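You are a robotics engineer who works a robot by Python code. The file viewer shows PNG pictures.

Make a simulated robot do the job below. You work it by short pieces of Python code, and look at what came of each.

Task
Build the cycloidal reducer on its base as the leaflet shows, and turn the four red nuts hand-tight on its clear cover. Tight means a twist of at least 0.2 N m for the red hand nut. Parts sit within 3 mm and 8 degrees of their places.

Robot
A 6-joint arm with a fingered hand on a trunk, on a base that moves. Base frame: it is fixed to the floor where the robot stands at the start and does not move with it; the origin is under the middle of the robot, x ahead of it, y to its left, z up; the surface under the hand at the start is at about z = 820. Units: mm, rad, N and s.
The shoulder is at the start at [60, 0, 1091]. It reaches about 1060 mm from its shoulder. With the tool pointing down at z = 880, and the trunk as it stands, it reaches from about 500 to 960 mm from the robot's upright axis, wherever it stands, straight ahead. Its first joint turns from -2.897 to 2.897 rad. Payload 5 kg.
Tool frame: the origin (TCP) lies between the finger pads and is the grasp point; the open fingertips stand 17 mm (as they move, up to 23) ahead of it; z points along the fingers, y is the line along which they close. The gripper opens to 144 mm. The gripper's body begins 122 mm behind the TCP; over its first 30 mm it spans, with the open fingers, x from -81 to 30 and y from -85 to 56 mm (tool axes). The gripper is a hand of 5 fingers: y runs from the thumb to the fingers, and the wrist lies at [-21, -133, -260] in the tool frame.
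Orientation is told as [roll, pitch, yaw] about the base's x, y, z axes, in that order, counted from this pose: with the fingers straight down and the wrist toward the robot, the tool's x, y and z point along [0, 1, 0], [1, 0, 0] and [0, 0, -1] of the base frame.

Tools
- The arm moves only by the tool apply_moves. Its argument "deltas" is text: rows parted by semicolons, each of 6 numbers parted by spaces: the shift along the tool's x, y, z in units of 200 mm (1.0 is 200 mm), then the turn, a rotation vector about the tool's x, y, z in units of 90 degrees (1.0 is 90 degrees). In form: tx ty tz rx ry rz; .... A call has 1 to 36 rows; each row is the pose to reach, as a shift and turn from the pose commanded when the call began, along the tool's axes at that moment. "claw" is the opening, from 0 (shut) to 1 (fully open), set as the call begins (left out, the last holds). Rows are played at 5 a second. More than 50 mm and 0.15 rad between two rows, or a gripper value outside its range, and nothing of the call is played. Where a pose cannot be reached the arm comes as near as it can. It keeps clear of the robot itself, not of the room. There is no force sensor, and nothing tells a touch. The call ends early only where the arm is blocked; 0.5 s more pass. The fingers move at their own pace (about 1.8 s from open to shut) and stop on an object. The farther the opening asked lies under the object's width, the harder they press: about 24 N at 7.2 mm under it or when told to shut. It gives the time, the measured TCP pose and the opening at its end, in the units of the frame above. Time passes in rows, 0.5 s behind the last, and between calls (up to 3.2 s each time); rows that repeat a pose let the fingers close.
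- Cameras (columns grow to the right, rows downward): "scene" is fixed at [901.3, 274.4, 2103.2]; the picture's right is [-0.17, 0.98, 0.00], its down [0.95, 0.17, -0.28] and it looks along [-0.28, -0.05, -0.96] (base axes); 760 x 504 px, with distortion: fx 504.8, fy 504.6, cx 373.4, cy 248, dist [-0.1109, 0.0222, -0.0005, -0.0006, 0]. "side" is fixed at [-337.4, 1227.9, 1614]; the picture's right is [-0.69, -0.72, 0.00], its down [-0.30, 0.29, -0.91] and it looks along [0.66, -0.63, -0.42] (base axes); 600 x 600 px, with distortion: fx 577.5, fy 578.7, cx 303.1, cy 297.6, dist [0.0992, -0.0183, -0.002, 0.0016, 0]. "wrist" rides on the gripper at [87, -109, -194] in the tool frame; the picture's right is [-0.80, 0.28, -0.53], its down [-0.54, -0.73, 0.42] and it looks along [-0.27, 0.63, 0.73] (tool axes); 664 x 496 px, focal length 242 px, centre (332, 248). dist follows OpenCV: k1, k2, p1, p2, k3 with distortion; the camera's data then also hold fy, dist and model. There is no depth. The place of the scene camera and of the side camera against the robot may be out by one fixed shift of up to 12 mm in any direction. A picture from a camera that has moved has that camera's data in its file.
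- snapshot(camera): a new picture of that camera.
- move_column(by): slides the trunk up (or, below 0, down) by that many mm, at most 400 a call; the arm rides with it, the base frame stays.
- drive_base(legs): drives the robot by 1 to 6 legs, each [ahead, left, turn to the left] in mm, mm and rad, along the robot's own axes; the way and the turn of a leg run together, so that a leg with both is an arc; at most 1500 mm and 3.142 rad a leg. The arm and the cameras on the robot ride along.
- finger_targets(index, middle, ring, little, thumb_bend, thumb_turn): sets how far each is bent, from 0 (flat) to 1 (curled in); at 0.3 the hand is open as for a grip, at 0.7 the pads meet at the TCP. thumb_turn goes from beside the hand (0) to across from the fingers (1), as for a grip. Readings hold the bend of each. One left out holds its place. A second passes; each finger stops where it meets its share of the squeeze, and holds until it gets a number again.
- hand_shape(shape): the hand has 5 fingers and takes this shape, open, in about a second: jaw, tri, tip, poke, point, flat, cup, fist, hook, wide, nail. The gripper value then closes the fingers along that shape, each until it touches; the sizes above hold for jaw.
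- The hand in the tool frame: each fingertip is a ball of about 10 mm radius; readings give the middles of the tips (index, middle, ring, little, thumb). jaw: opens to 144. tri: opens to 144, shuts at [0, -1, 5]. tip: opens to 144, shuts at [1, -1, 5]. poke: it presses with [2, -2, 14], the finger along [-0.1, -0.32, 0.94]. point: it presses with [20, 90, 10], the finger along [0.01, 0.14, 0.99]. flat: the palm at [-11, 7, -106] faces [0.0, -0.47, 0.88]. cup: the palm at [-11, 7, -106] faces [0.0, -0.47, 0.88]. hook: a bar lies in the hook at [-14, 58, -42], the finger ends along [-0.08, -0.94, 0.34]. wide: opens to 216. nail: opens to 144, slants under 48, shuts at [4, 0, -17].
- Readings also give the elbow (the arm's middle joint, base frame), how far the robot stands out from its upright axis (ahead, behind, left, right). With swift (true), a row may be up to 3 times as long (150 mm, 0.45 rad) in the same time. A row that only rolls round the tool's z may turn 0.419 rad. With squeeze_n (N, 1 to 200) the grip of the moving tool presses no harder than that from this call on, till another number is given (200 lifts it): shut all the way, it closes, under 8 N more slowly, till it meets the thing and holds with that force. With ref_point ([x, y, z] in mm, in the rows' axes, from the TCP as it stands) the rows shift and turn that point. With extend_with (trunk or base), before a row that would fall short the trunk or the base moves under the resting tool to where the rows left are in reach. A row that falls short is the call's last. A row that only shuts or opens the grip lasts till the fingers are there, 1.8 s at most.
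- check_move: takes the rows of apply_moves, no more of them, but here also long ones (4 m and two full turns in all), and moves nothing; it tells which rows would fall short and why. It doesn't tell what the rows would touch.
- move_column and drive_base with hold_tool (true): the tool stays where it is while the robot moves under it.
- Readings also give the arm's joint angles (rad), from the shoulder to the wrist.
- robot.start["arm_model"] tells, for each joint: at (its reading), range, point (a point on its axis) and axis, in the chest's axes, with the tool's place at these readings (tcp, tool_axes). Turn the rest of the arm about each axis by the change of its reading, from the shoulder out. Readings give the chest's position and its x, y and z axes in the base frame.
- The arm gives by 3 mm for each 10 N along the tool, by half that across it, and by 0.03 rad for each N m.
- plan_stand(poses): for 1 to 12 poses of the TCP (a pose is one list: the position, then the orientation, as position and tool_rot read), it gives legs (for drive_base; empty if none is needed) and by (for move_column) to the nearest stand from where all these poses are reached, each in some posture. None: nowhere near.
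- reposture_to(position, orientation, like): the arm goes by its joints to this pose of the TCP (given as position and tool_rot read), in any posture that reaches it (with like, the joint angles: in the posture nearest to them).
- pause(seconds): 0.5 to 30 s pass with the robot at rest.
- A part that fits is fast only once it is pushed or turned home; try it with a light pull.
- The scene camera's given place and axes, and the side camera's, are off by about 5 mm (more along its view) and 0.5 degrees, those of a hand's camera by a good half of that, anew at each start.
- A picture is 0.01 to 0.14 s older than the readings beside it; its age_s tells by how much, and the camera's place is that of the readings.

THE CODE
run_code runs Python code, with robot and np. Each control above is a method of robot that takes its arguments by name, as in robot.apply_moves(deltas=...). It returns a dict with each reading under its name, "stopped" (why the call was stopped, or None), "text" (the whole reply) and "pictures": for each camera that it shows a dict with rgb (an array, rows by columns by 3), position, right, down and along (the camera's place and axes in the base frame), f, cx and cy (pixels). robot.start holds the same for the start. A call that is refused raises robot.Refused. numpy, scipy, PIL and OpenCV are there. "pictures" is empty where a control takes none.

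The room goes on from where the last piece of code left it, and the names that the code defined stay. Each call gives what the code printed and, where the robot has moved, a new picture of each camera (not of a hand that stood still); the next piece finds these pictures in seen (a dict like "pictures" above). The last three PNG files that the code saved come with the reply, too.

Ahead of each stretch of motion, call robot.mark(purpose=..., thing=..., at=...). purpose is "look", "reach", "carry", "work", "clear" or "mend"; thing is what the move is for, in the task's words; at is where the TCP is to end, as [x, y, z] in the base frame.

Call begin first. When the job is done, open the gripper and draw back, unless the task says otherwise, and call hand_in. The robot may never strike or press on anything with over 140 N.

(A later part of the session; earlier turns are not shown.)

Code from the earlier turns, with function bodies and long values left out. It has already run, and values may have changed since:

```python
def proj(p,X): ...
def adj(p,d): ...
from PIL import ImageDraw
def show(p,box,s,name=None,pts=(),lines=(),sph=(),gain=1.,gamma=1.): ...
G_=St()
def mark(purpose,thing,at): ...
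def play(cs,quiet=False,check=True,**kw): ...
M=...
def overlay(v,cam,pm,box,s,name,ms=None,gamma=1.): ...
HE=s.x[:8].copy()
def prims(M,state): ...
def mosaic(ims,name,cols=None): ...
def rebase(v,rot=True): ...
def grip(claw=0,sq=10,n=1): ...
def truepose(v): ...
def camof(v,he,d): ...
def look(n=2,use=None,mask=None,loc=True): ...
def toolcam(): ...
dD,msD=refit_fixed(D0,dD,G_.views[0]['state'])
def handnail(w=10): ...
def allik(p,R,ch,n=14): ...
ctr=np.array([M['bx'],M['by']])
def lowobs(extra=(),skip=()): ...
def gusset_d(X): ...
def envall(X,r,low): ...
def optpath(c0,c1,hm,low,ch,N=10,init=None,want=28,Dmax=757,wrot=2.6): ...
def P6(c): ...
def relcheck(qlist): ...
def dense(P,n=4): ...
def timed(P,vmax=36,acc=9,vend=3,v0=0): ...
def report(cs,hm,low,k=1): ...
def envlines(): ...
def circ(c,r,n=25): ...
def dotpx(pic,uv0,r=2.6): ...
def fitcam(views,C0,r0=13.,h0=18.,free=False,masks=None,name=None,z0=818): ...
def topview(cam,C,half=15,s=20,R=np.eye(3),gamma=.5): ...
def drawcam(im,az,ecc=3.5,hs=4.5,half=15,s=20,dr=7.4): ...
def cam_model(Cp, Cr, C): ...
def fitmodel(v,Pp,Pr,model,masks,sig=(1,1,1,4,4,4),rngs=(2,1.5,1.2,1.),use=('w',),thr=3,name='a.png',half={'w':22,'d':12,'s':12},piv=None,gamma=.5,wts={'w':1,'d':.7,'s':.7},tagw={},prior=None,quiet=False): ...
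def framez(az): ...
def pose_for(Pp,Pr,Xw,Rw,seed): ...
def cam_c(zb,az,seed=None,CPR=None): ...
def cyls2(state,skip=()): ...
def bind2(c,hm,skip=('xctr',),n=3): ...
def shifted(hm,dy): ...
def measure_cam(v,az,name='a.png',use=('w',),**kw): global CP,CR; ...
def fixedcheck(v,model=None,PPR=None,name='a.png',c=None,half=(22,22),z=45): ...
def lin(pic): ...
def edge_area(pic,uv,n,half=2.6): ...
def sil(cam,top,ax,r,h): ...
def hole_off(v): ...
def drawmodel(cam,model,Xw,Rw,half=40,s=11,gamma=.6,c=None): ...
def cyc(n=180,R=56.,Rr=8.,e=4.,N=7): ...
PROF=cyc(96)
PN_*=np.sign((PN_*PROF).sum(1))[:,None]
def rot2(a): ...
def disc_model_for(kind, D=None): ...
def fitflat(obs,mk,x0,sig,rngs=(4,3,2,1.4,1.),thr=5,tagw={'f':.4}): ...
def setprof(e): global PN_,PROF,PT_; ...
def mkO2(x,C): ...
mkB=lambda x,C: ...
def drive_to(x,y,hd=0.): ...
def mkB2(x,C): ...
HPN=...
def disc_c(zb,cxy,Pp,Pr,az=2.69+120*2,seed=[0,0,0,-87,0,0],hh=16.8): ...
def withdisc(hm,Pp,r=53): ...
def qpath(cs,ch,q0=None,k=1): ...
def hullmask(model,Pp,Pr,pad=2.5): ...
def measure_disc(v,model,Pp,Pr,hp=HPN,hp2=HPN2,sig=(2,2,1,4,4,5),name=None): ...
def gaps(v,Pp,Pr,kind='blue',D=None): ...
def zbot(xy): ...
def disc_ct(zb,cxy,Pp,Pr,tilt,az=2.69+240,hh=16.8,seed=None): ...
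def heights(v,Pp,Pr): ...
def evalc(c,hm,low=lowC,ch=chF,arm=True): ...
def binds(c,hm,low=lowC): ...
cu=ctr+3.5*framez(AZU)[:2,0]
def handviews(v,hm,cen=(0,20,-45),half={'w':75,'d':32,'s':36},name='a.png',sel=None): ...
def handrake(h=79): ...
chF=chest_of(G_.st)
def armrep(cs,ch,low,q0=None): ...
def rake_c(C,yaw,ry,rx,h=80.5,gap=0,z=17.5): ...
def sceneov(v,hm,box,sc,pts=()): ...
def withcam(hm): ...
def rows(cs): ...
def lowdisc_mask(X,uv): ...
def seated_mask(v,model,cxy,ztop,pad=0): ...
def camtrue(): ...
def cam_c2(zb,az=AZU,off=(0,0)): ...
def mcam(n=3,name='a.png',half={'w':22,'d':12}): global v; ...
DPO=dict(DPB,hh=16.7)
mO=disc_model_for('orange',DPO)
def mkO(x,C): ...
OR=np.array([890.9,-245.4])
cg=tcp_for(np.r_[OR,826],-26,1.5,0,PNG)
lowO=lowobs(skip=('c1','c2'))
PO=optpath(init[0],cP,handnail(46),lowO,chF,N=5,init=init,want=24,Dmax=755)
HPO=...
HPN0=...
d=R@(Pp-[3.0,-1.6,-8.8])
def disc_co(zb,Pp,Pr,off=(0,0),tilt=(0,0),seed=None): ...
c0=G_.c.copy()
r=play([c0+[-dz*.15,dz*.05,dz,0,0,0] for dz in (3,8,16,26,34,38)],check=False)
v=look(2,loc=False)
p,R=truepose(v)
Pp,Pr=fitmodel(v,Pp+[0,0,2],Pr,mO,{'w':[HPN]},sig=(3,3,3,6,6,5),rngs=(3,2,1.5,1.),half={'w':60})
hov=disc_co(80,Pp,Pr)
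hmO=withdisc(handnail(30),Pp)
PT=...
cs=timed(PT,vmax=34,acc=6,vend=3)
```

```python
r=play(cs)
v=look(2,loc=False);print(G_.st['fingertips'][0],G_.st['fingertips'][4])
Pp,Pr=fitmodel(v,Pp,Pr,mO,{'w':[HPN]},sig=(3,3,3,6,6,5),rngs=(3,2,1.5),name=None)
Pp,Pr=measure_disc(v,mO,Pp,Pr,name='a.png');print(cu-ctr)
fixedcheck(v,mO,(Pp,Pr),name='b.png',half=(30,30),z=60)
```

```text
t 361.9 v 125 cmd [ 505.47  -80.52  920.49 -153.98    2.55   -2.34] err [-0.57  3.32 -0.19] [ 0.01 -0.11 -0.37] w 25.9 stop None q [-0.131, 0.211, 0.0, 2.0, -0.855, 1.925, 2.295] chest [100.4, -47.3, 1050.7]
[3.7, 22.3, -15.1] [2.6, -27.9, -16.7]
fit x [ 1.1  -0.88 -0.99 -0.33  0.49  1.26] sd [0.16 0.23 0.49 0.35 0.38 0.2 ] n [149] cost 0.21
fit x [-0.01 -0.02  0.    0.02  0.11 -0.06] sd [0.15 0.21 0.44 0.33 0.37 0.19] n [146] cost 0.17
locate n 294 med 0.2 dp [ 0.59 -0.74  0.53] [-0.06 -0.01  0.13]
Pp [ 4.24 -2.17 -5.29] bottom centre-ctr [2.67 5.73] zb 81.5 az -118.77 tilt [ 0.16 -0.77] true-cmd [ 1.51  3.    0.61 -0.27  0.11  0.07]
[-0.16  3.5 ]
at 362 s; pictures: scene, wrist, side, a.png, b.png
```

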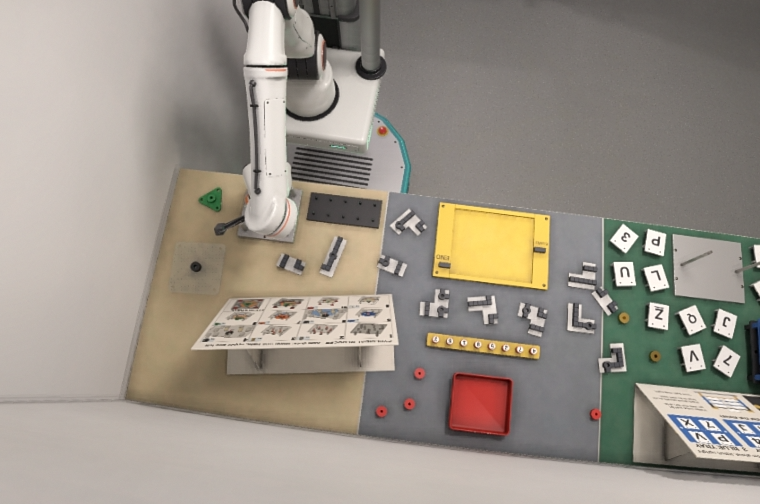

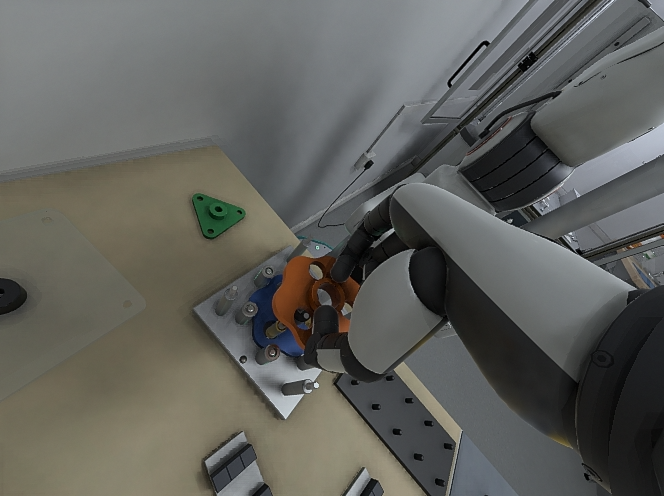

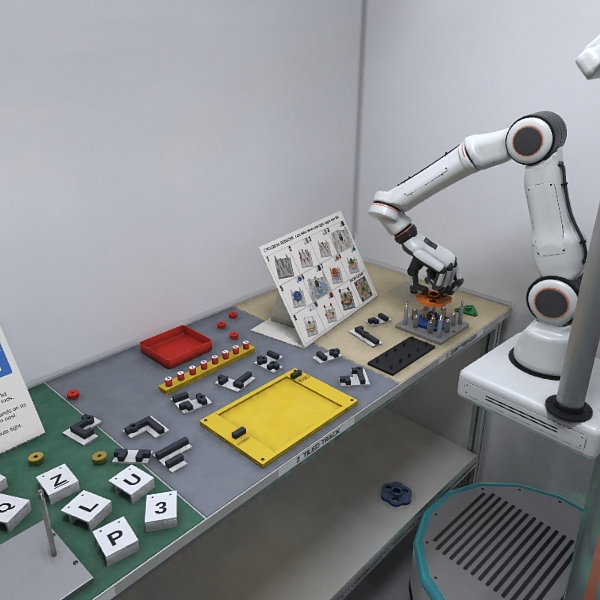

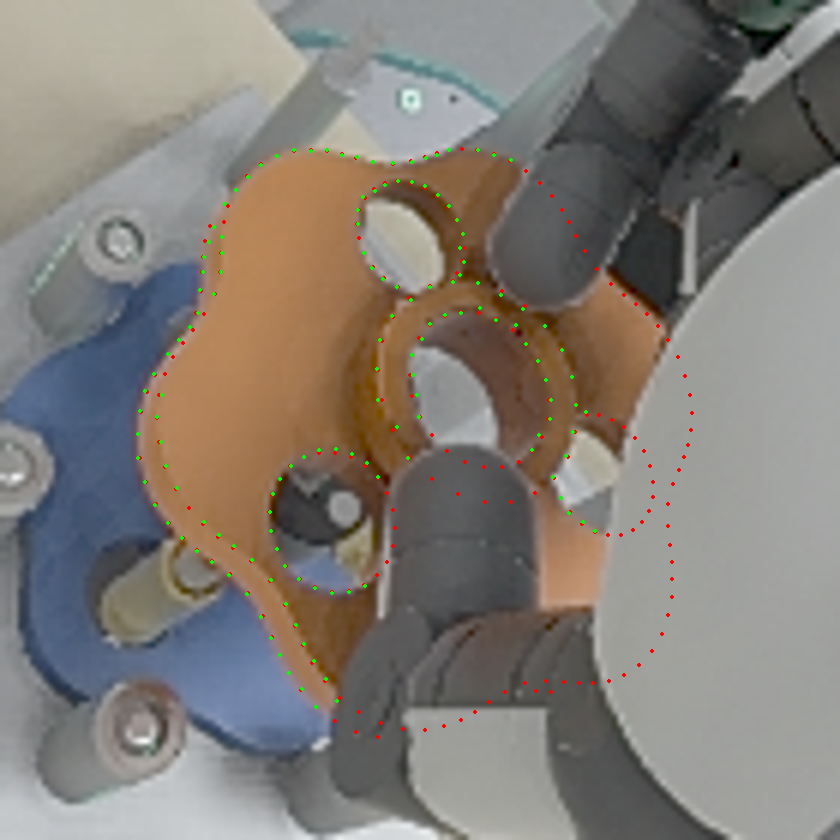

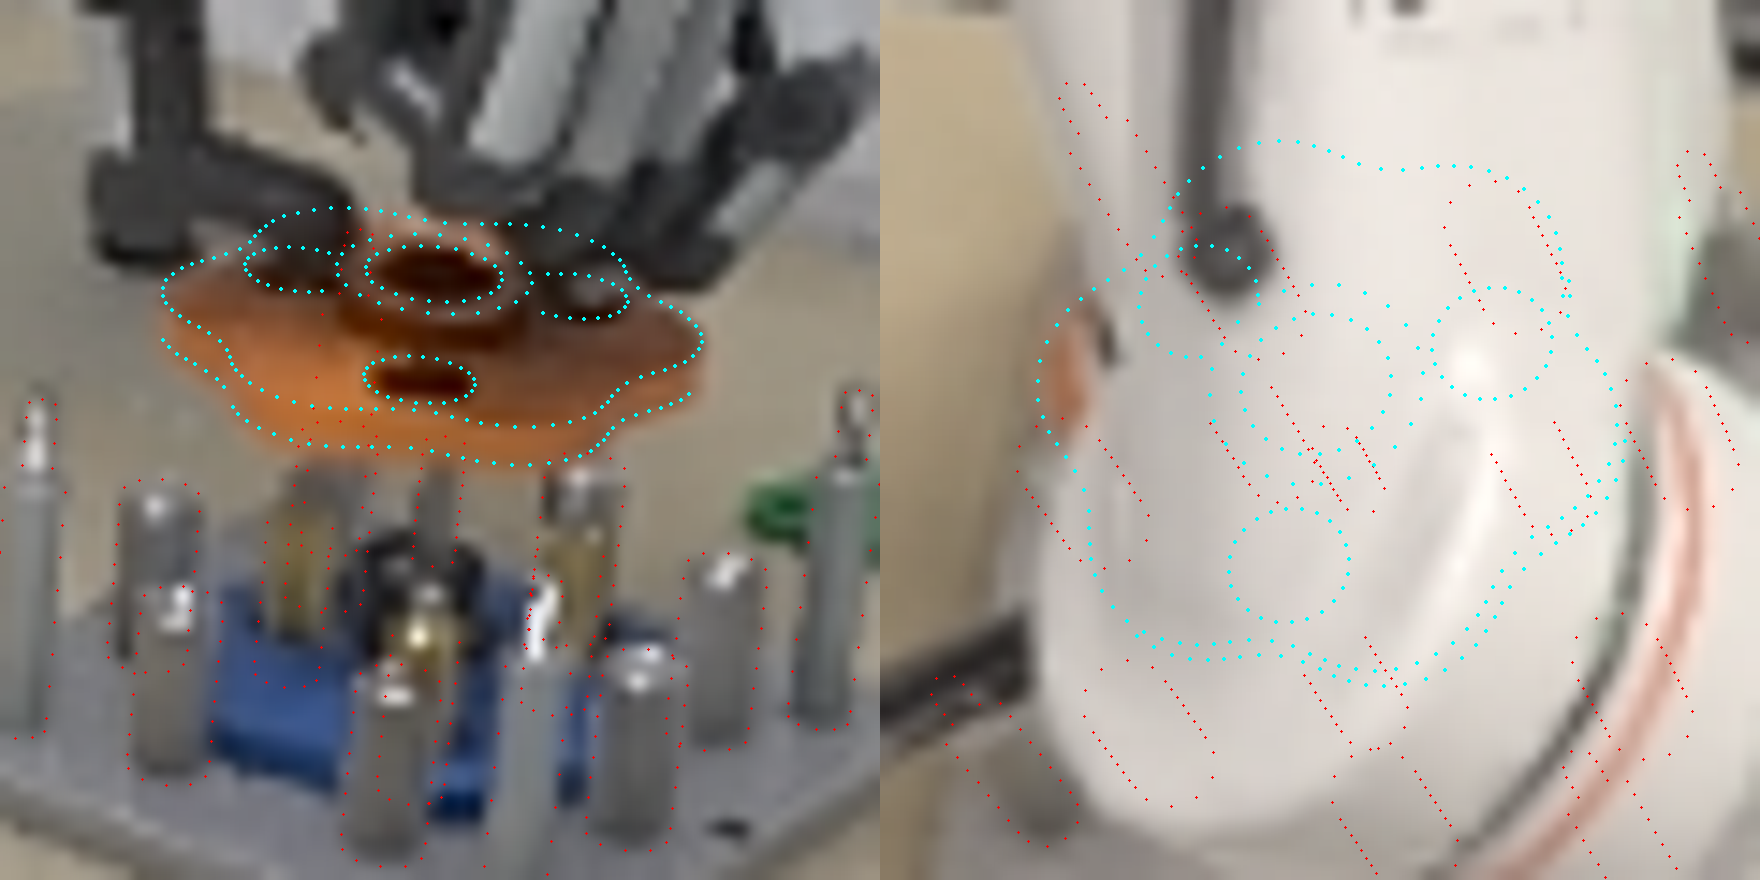

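```python
rebase(v,rot=True)
tg=disc_co(40,Pp,Pr);c0=G_.c.copy();print(tg)
cs=[]
for t in (.12,.35,.6,.8,.93,1):
    c=c0+(tg-c0)*min(1,1.7*t);c[2]=c0[2]+(tg[2]-c0[2])*t;cs.append(c)
r=play(cs,check=False)
v=look(3,loc=False)
Pp,Pr=measure_disc(v,mO,Pp,Pr,name='a.png');gaps(v,Pp,Pr,'orange',DPO)
for zb in (28,24,21): print(zb,bind2(disc_co(zb,Pp,Pr),handnail(30),skip=('xctr','xcam','xcam2')),bind2(disc_co(zb,Pp,Pr),handnail(38),skip=('xctr','xcam','xcam2')))
```

```text
true-cmd [ 1.51  3.    0.61 -0.27  0.11  0.07]
[ 504.11  -80.    879.52 -152.76    1.9    -2.07]
t 363.4 v 126 cmd [ 504.11  -80.    879.52 -152.76    1.9    -2.07] err [-1.81 -1.   -0.72] [ 0.47  0.23 -0.24] w 26.1 stop None q [-0.122, 0.269, 0.0, 2.044, -0.792, 1.784, 2.347] chest [100.5, -47.3, 1050.7]
fit x [ 0.05  0.16  0.17 -0.   -0.09  0.35] sd [0.14 0.21 0.42 0.31 0.37 0.19] n [146] cost 0.16
locate n 268 med 0.17 dp [0.58 0.38 0.28] [-0.04 -0.01  0.07]
Pp [ 4.29 -2.01 -5.12] bottom centre-ctr [-0.66  3.24] zb 38.8 az -117.81 tilt [-0.33  0.42] true-cmd [-0.3  -0.22 -0.9  -0.13 -0.45 -0.11]
rollers [0.7  0.94 1.19 1.31 0.88 0.56 0.55]
sleeves [0.98 0.62 0.55]
28 [('stud0', 5.3, 19), ('post0', 6.4, 19), ('pin0', 7.8, 13)] [('stud0', 4.6, 19), ('post0', 5.7, 19), ('pin0', 8.1, 13)]
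24 [('post0', 4.3, 19), ('stud0', 5.1, 20), ('pin0', 5.3, 13)] [('post0', 3.6, 19), ('stud0', 4.2, 20), ('pin0', 5.7, 13)]
21 [('post0', 3.2, 19), ('pin0', 3.8, 13), ('stud0', 4.7, 20)] [('post0', 2.5, 19), ('stud0', 3.9, 20), ('pin0', 4.3, 13)]
at 363 s; pictures: scene, wrist, side, a.png
```

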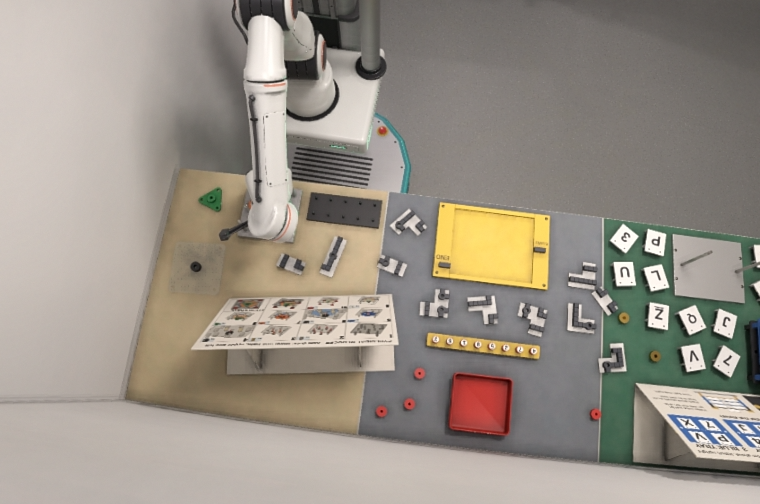

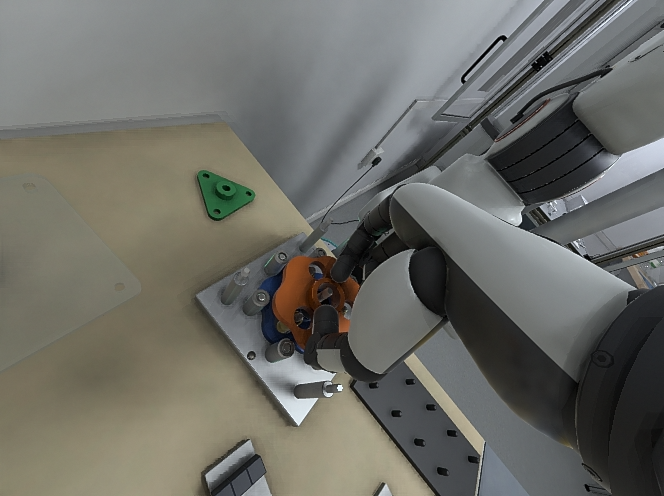

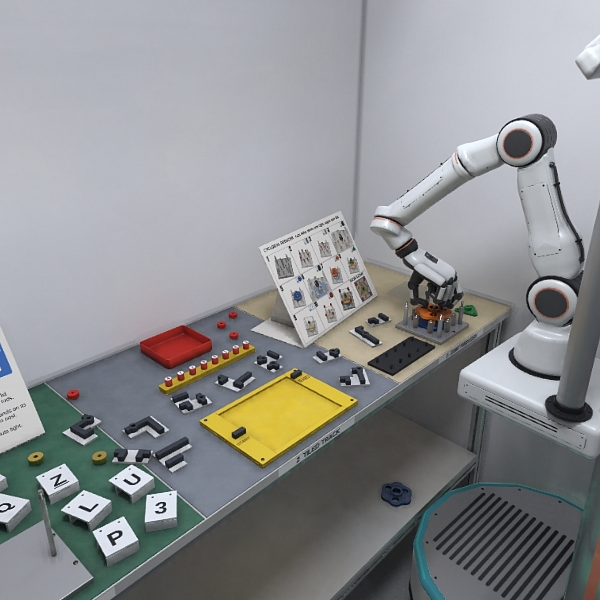

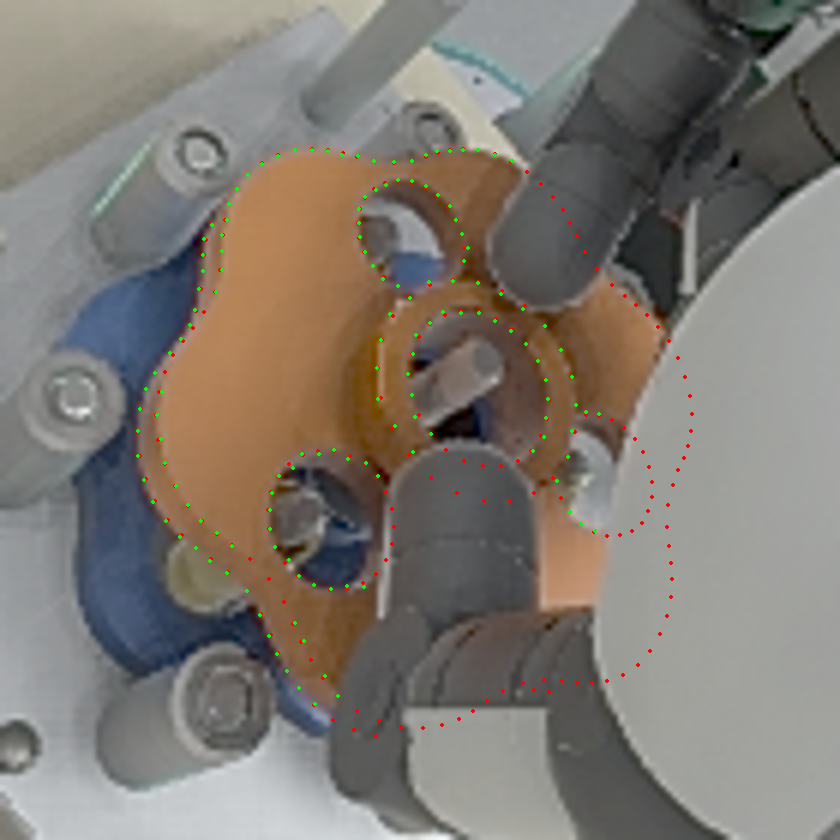

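```python
c0=G_.c.copy();cor=np.array([.55,.15,0,.4,0,0])
r=play([c0+cor+[0,0,-dz,0,0,0] for dz in (.5,1.5,3,4.5,6.5)],check=False)
v=look(3,loc=False)
Pp,Pr=fitmodel(v,Pp,Pr,mO,{'w':[HPN]},sig=(3,3,2,10,10,5),rngs=(3,2.5,2,1.5),name=None)
Pp,Pr=measure_disc(v,mO,Pp,Pr,sig=(3,3,2,10,10,5),name='a.png');gaps(v,Pp,Pr,'orange',DPO);heights(v,Pp,Pr)
```

```text
t 364.7 v 127 cmd [ 504.66  -79.85  873.02 -152.36    1.9    -2.07] err [-2.56 -1.05  1.88] [ 0.29  0.2  -0.29] w 27.7 stop None q [-0.126, 0.276, 0.0, 2.044, -0.791, 1.773, 2.353] chest [100.0, -47.2, 1050.9]
fit x [ 0.24 -0.11 -2.67  1.26  0.37 -1.68] sd [0.15 0.24 0.47 0.31 0.37 0.19] n [144] cost 0.19
fit x [ 0.06 -0.08 -0.2   0.12 -0.04  0.02] sd [0.15 0.24 0.47 0.31 0.38 0.19] n [143] cost 0.17
locate n 267 med 0.17 dp [0.03 0.6  0.43] [-0.03 -0.01  0.09]
Pp [ 4.58 -2.2  -7.99] bottom centre-ctr [0.51 4.1 ] zb 38.7 az -115.71 tilt [1.05 0.69] true-cmd [-0.46  0.44  2.6  -0.15 -0.3  -0.08]
rollers [1.56 1.38 0.96 0.36 0.58 1.17 1.49]
sleeves [-0.92  0.38  0.09]
bottom height at rollers [38.09 39.   39.63 39.51 38.72 37.86 37.58] sleeves [39.2  38.64 38.05]
at 365 s; pictures: scene, wrist, side, a.png
```

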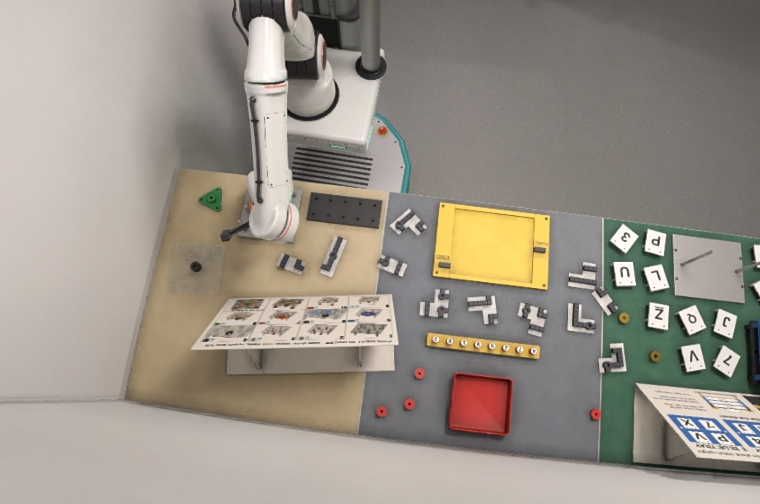

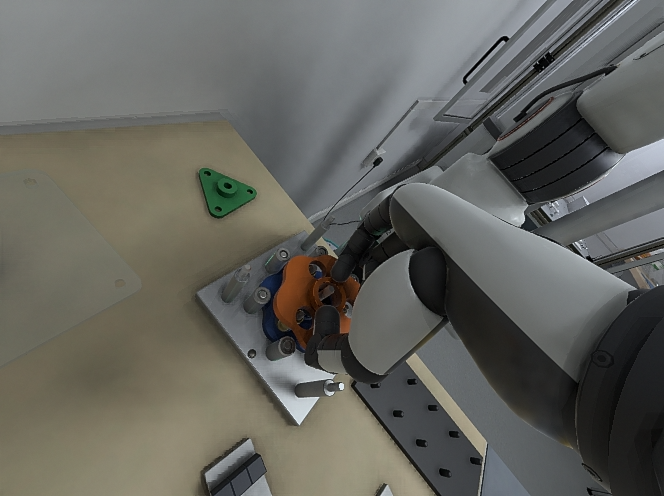

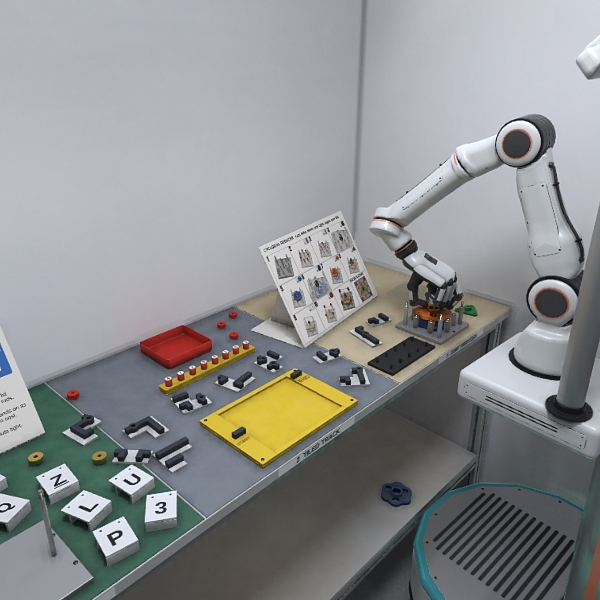

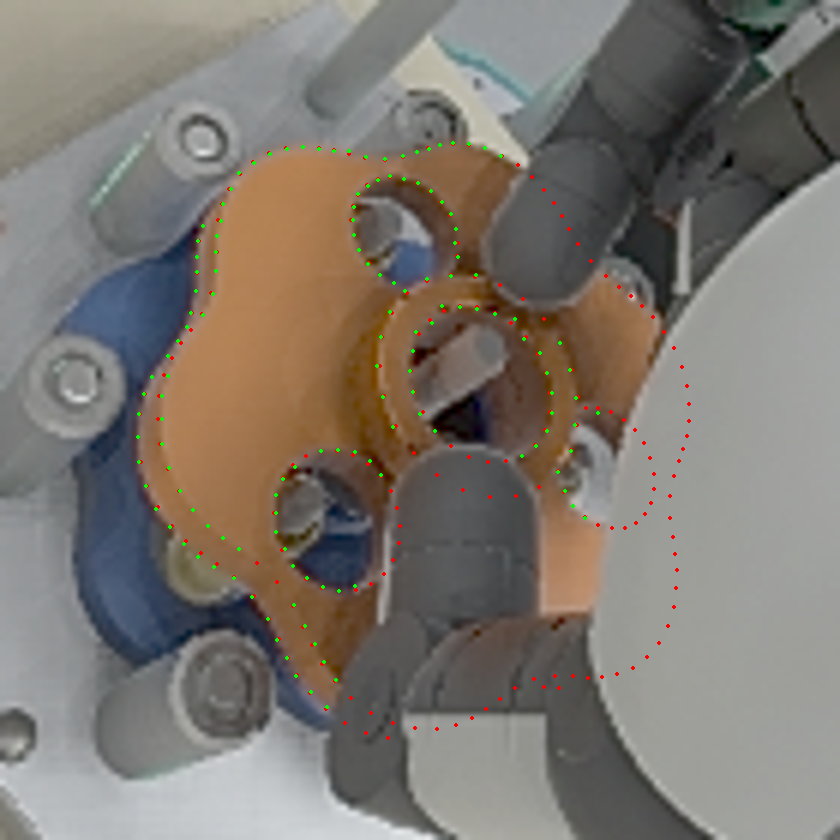

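```python
v=look(8,loc=False)
Pp,Pr=measure_disc(v,mO,Pp,Pr,sig=(3,3,2,10,10,5))
p,R=truepose(v);cam=adj(v['d'],dD);c0=proj(cam,np.r_[ctr,M['bz']+38]).round().astype(int);box=(c0[0]-26,c0[1]-17,c0[0]+26,c0[1]+17);sc=17
im1=show(v['d'],box,sc,gamma=.7)
pm=prims(M,v['state']);im2=overlay(v,cam,{k_:e for k_,e in pm.items() if e[0]=='cyl'},box,sc,None,gamma=.7);d=ImageDraw.Draw(im2)
X,T,tag=mO(p+R@Pp,R@Pr,cam['position'])
for u in (proj(cam,X[tag!='x'])+.5-box[:2])*sc: d.ellipse([u[0]-1.5,u[1]-1.5,u[0]+1.5,u[1]+1.5],fill=(0,255,255))
mosaic([im1,im2],'a.png')
overlay(v,camof(v,HE,v['dp']),{k_:e for k_,e in pm.items() if e[0]=='cyl'},(235,225,365,370),7,None,gamma=.55).save('b.png')
```

```text
fit x [ 0.02 -0.03 -0.05  0.02 -0.03  0.01] sd [0.15 0.24 0.47 0.31 0.38 0.19] n [143] cost 0.18
locate n 267 med 0.17 dp [0.03 0.6  0.43] [-0.03 -0.01  0.09]
Pp [ 4.6  -2.22 -8.04] bottom centre-ctr [0.54 4.12] zb 38.7 az -115.72 tilt [1.06 0.73] true-cmd [-0.46  0.44  2.6  -0.15 -0.3  -0.08]
at 365 s; pictures: a.png, b.png
```

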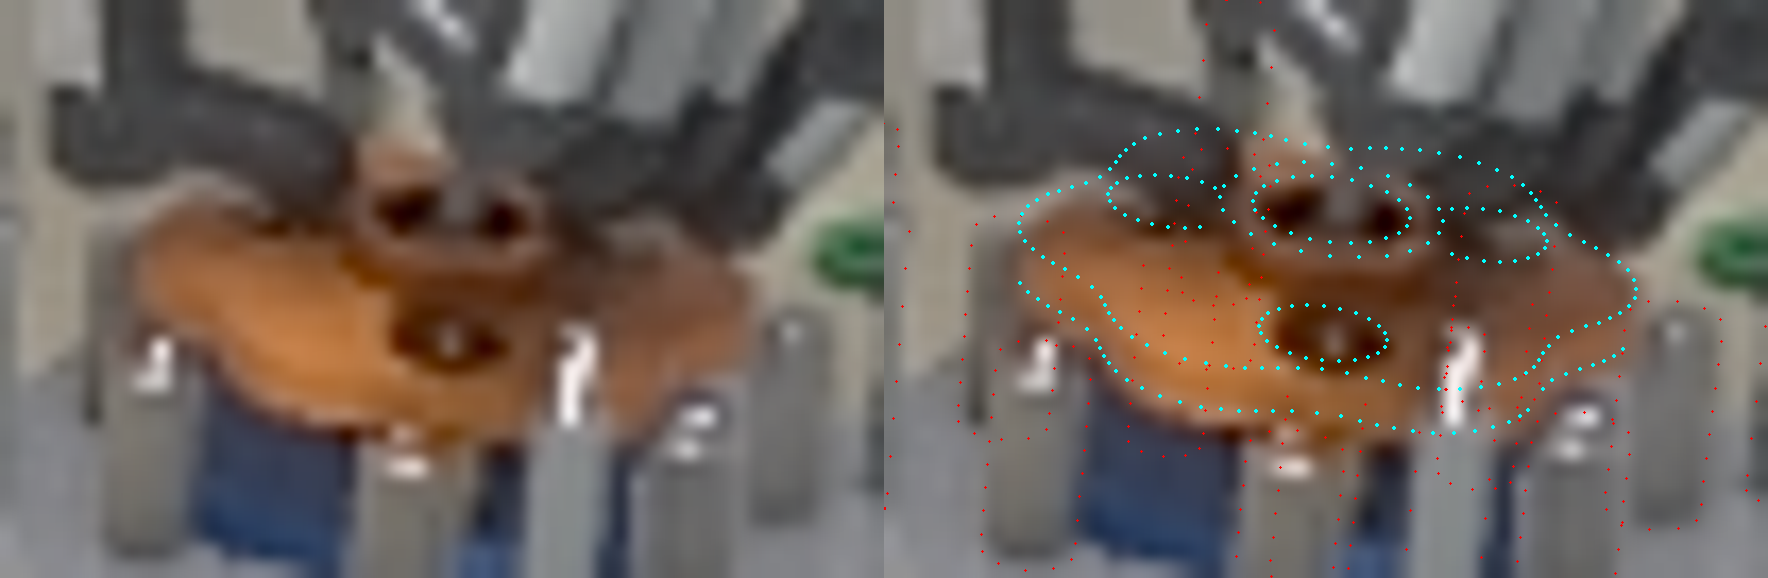

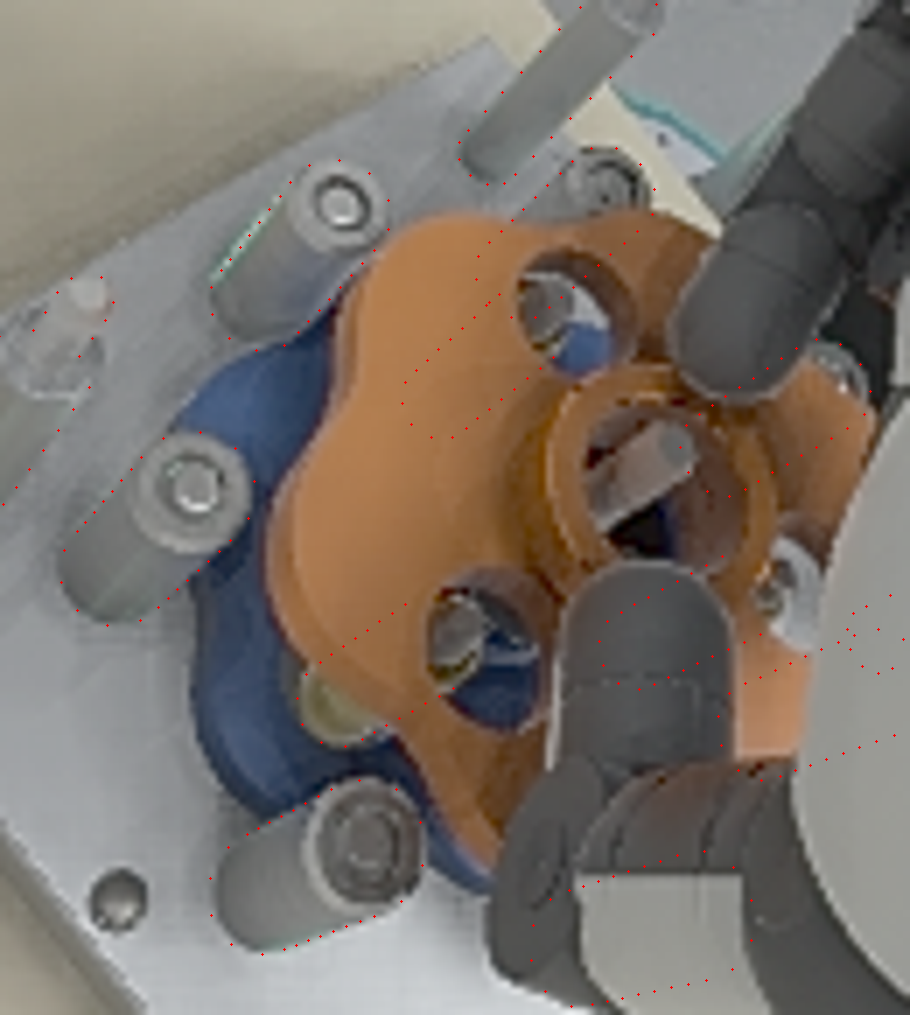

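```python
cam=camof(v,HE,v['dp'])
def planeview(cam,z,cen,half,s,circles=(),curves=(),gamma=.5):
    im=topview(cam,np.r_[cen,z],half=half,s=s,gamma=gamma);d=ImageDraw.Draw(im)
    def px(P): P=np.atleast_2d(P);return np.c_[(half-(P[:,1]-cen[1]))*s,(half-(P[:,0]-cen[0]))*s]
    a=np.linspace(0,2*np.pi,40,endpoint=False)
    for x_,y_,r_,col in circles:
        for u in px(np.c_[x_+r_*np.cos(a),y_+r_*np.sin(a)]): d.ellipse([u[0]-1.2,u[1]-1.2,u[0]+1.2,u[1]+1.2],fill=col)
    for P,col in curves:
        for u in px(P): d.ellipse([u[0]-1.2,u[1]-1.2,u[0]+1.2,u[1]+1.2],fill=col)
    return im
G=(0,255,0);RD=(255,0,0);CY=(0,255,255)
cir=[(e[1],e[2],e[3],RD) for k,e in pm.items() if k[:4] in('ring','outS')]+[(*cu,12.15,RD),(*cu,12.85,CY)]+[(*(cu+30*framez(2.69+120*j)[:2,0]),10.35,CY) for j in range(3)]
Qo=cu+(PROF-PN_*.75)@rot2(2.69).T
planeview(cam,M['bz']+36,ctr,68,9,cir,[(Qo,CY)]).save('a.png')
```

```text
at 365 s; pictures: a.png
```

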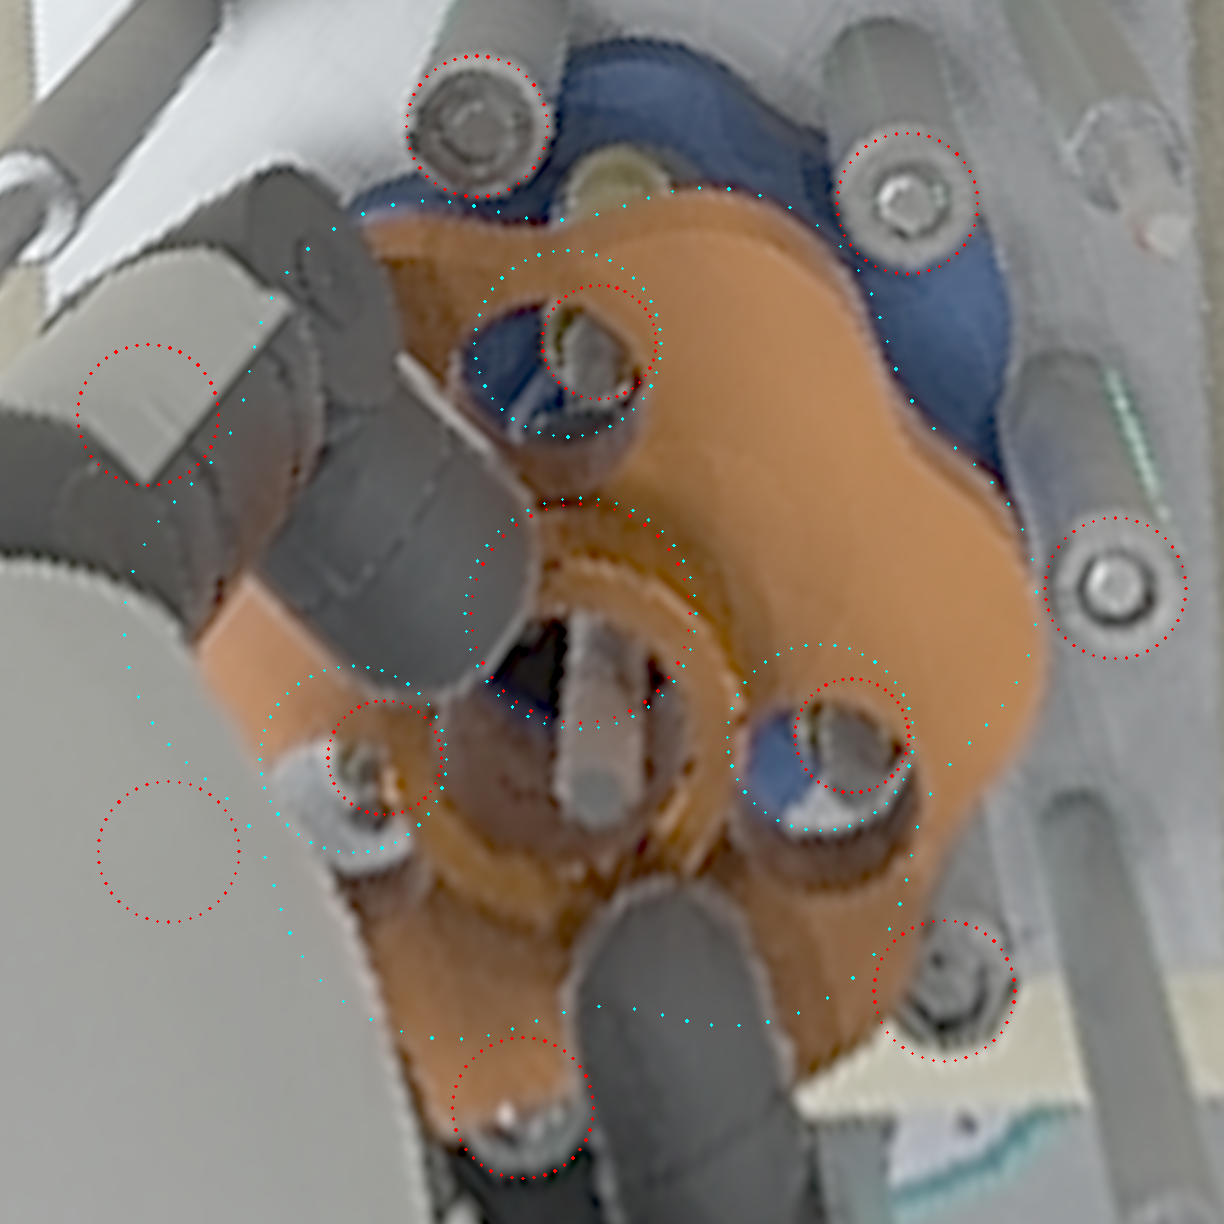

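```python
DEEPD=2.8
def deep(Pp,d=None):
    ray=(Pp-toolcam()['position']);return Pp+(DEEPD if d is None else d)*ray/np.linalg.norm(ray)
def mdisc(name='a.png',n=3):
    global v,Pp,Pr
    v=look(n,loc=False)
    Pp,Pr=fitmodel(v,Pp,Pr,mO,{'w':[HPN]},sig=(3,3,3,10,10,5),rngs=(3,2.5,2,1.5),name=None,quiet=True)
    Pp,Pr=measure_disc(v,mO,Pp,Pr,sig=(3,3,2,10,10,5));p,R=truepose(v);Xb=p+R@deep(Pp)+R@Pr@[0,0,16.7]
    print('TRUE off',Xb[:2]-cu,'zb',Xb[2]-M['bz'],G_.st['fingertips'][0],G_.st['fingertips'][4]);gaps(v,deep(Pp),Pr,'orange',DPO);heights(v,deep(Pp),Pr)
    planeview(camof(v,HE,v['dp']),Xb[2],ctr,68,7,cir,[(Qo,CY)]).save(name)
c0=G_.c.copy()
r=play([c0+[0,0,2.5,0,0,0],c0+[.3,-.2,5,-.2,0,0],c0+[1.2,-.9,5.5,-.8,0,0]],check=False)
mdisc()
```

```text
t 365.6 v 129 cmd [ 505.86  -80.75  878.52 -153.16    1.9    -2.07] err [-0.86  0.85 -1.02] [ 0.45 -0.11  0.11] w 26.9 stop None q [-0.122, 0.269, 0.0, 2.042, -0.789, 1.775, 2.354] chest [100.4, -47.3, 1050.7]
fit x [-0.1   0.13  0.32 -0.22  0.09 -0.1 ] sd [0.16 0.27 0.54 0.34 0.39 0.19] n [143] cost 0.19
locate n 260 med 0.17 dp [-0.36 -0.57 -0.01] [-0.06 -0.02  0.09]
Pp [ 4.65 -2.32 -7.53] bottom centre-ctr [2.52 3.22] zb 40.5 az -115.86 tilt [2.02 0.53] true-cmd [ 0.01  0.57 -0.64  0.24 -0.23  0.3 ]
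TRUE off [ 1.02 -0.07] zb 38.37101267021535 [2.8, 22.2, -15.1] [2.8, -27.8, -17.9]
rollers [0.87 0.59 0.45 0.68 1.34 1.42 1.2 ]
sleeves [-0.21  1.    0.57]
bottom height at rollers [37.84 39.32 39.96 39.28 37.8  36.62 36.64] sleeves [39.28 37.87 37.48]
at 366 s; pictures: scene, wrist, side, a.png
```

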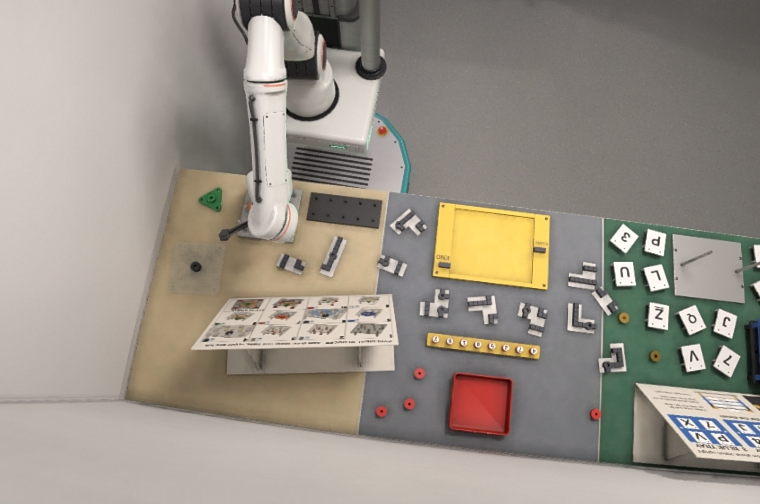

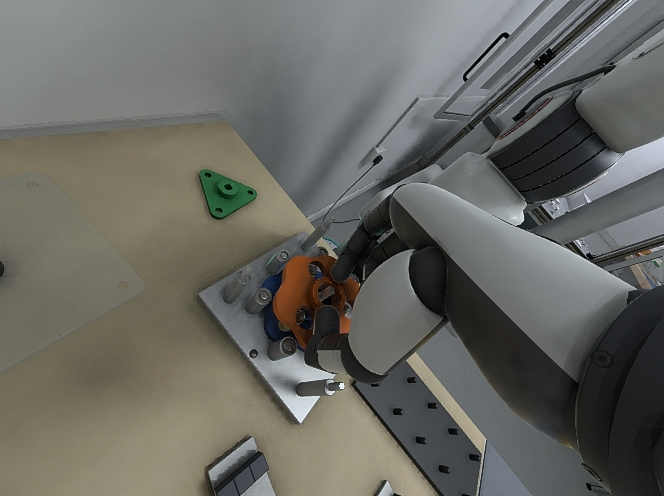

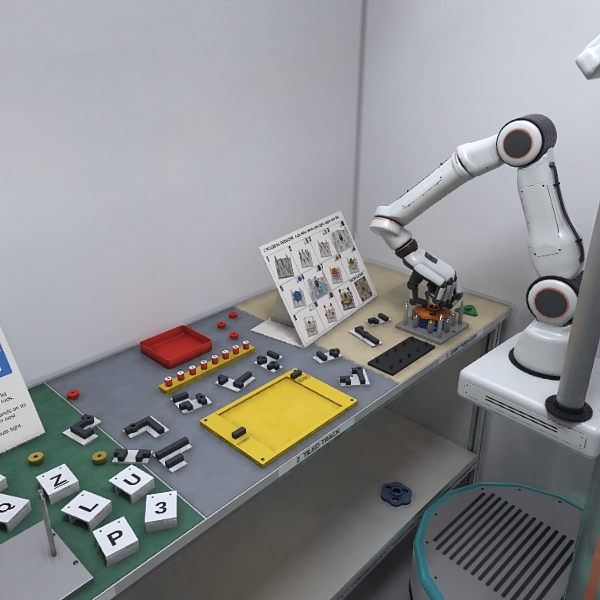

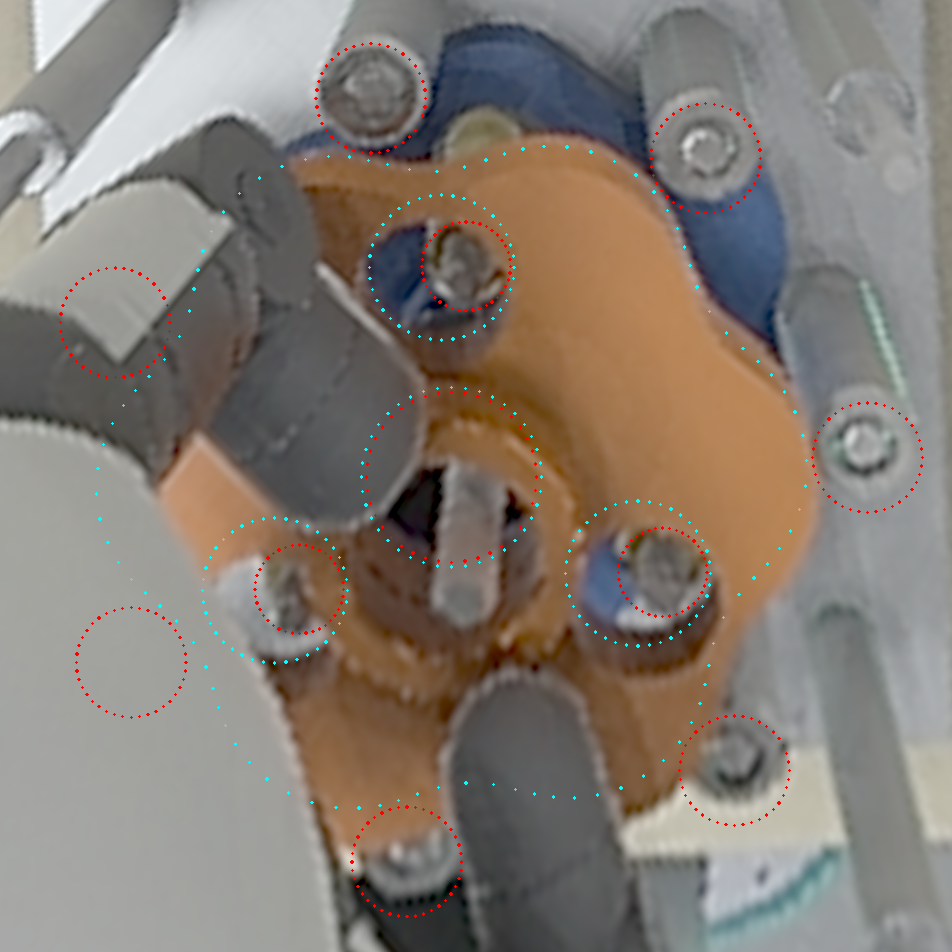

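```python
rebase(v,rot=True)
tg=disc_co(37.8,deep(Pp),Pr,off=(.25,-.05),seed=G_.c);c0=G_.c.copy();print(tg-c0)
r=play([c0+(tg-c0)*.6,tg],check=False)
mdisc()
```

```text
true-cmd [ 0.01  0.57 -0.64  0.24 -0.23  0.3 ]
[-0.3   0.19 -0.49 -1.41 -0.45 -2.04]
t 366.3 v 130 cmd [ 505.57  -79.98  877.4  -154.33    1.22   -3.81] err [-2.57 -0.02 -0.4 ] [-0.17  0.27 -0.48] w 26.9 stop None q [-0.119, 0.307, 0.0, 2.009, -0.803, 1.831, 2.344] chest [100.5, -47.4, 1050.7]
fit x [-0.07  0.07  0.2  -0.07  0.12 -0.04] sd [0.15 0.25 0.49 0.32 0.39 0.2 ] n [142] cost 0.17
locate n 258 med 0.16 dp [0.81 0.17 0.16] [-0.04 -0.01  0.1 ]
Pp [ 4.35 -1.68 -6.35] bottom centre-ctr [0.43 3.39] zb 38.5 az -117.43 tilt [-0.59 -0.3 ] true-cmd [-0.46  0.31 -0.25 -0.32  0.09 -0.33]
TRUE off [-1.15  0.12] zb 36.4025382411113 [2.8, 22.2, -15.1] [2.8, -27.8, -17.9]
rollers [ 1.12  1.73  2.03  1.52  0.04 -0.1   0.44]
sleeves [0.25 0.17 0.13]
bottom height at rollers [36.53 36.05 35.76 35.89 36.33 36.75 36.84] sleeves [35.99 36.34 36.59]
at 366 s; pictures: scene, wrist, side, a.png
```

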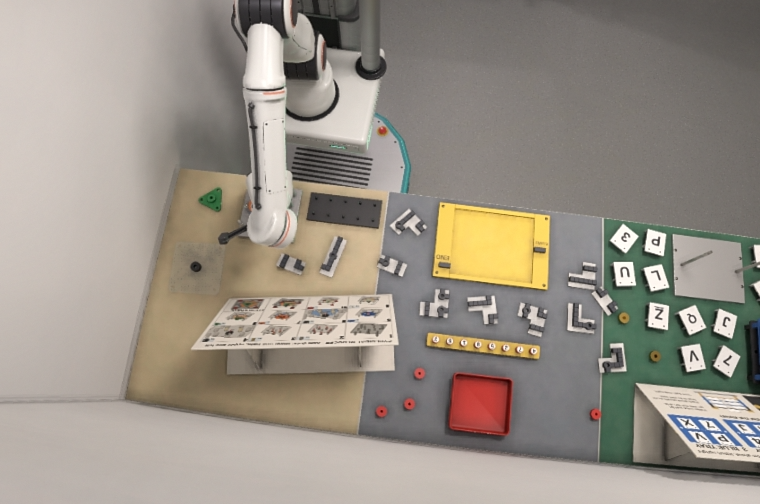

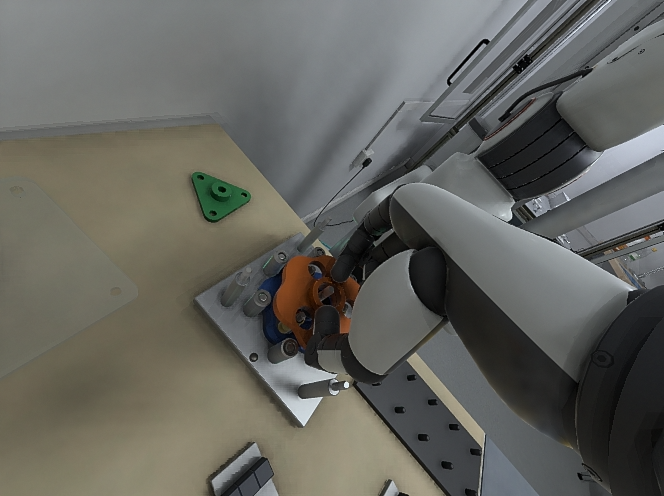

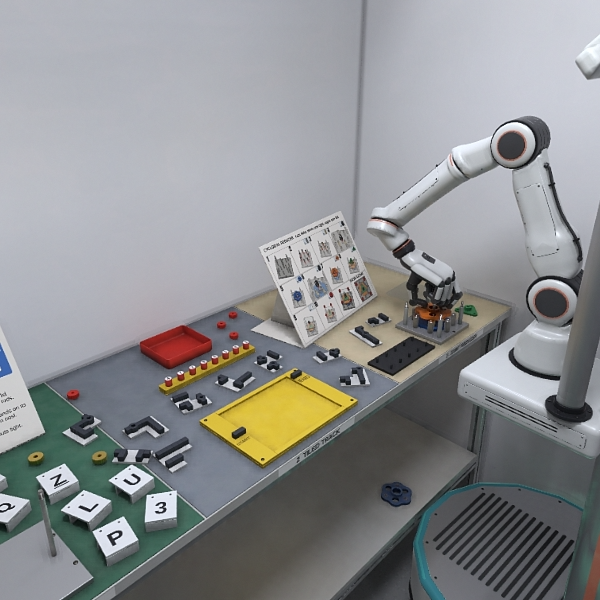

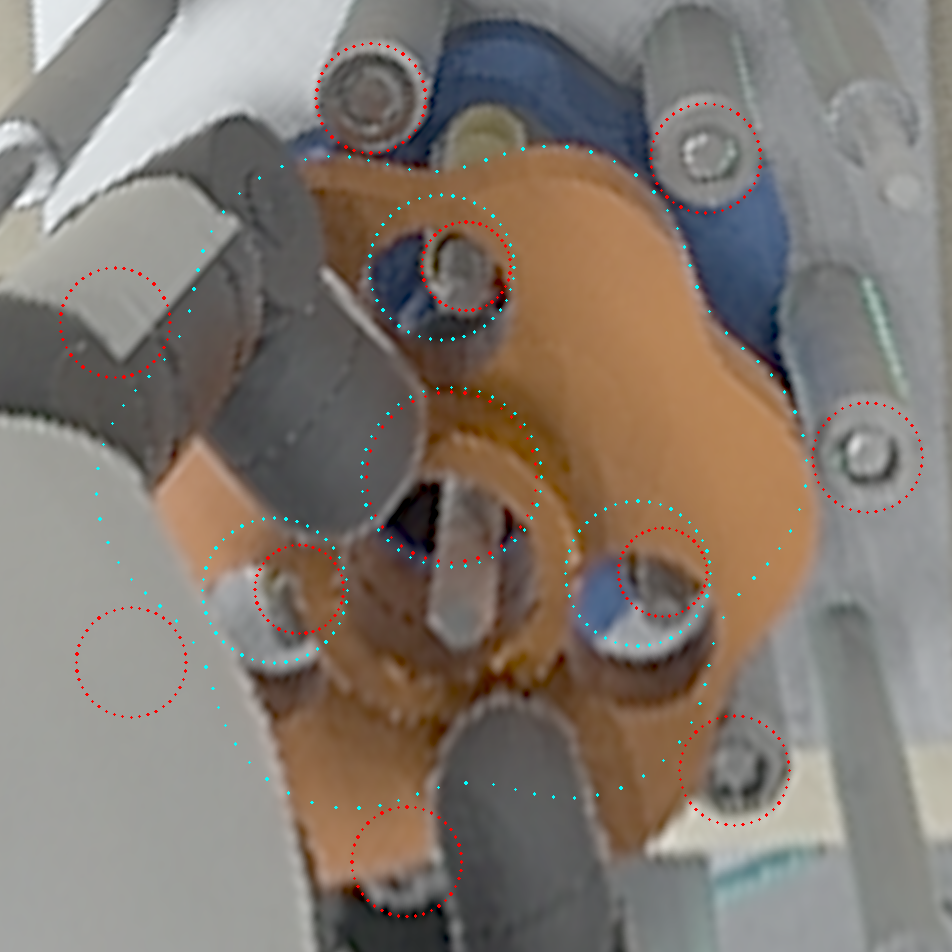

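```python
c0=G_.c.copy()
r=play([c0+[.7,0,0,0,0,0],c0+[1.25,-.1,0,0,0,0],c0+[1.25,-.1,-.8,0,0,0],c0+[1.25,-.1,-2.2,0,0,0]],check=False)
mdisc()
```

```text
t 367.4 v 131 cmd [ 506.82  -80.08  875.2  -154.33    1.22   -3.81] err [-1.12 -0.62  0.4 ] [-0.2   0.19 -0.47] w 27.3 stop None q [-0.117, 0.312, 0.0, 2.004, -0.803, 1.829, 2.346] chest [100.5, -47.3, 1050.8]
fit x [-0.04  0.02  0.08 -0.07 -0.01 -0.01] sd [0.15 0.24 0.48 0.33 0.35 0.19] n [141] cost 0.17
locate n 255 med 0.18 dp [ 0.66  0.37 -0.05] [-0.04 -0.    0.14]
Pp [ 4.38 -1.95 -6.68] bottom centre-ctr [2.23 3.42] zb 37.6 az -117.58 tilt [-0.95 -0.09] true-cmd [-0.08  0.28  0.73 -0.34  0.11 -0.28]
TRUE off [0.66 0.16] zb 35.498898222769185 [2.8, 22.2, -15.1] [2.8, -27.8, -17.9]
rollers [1.05 0.58 0.21 0.3  1.33 1.7  1.48]
sleeves [0.49 0.25 0.29]
bottom height at rollers [35.45 34.81 34.62 35.03 35.73 36.18 36.06] sleeves [34.91 35.64 35.68]
at 367 s; pictures: scene, wrist, side, a.png
```

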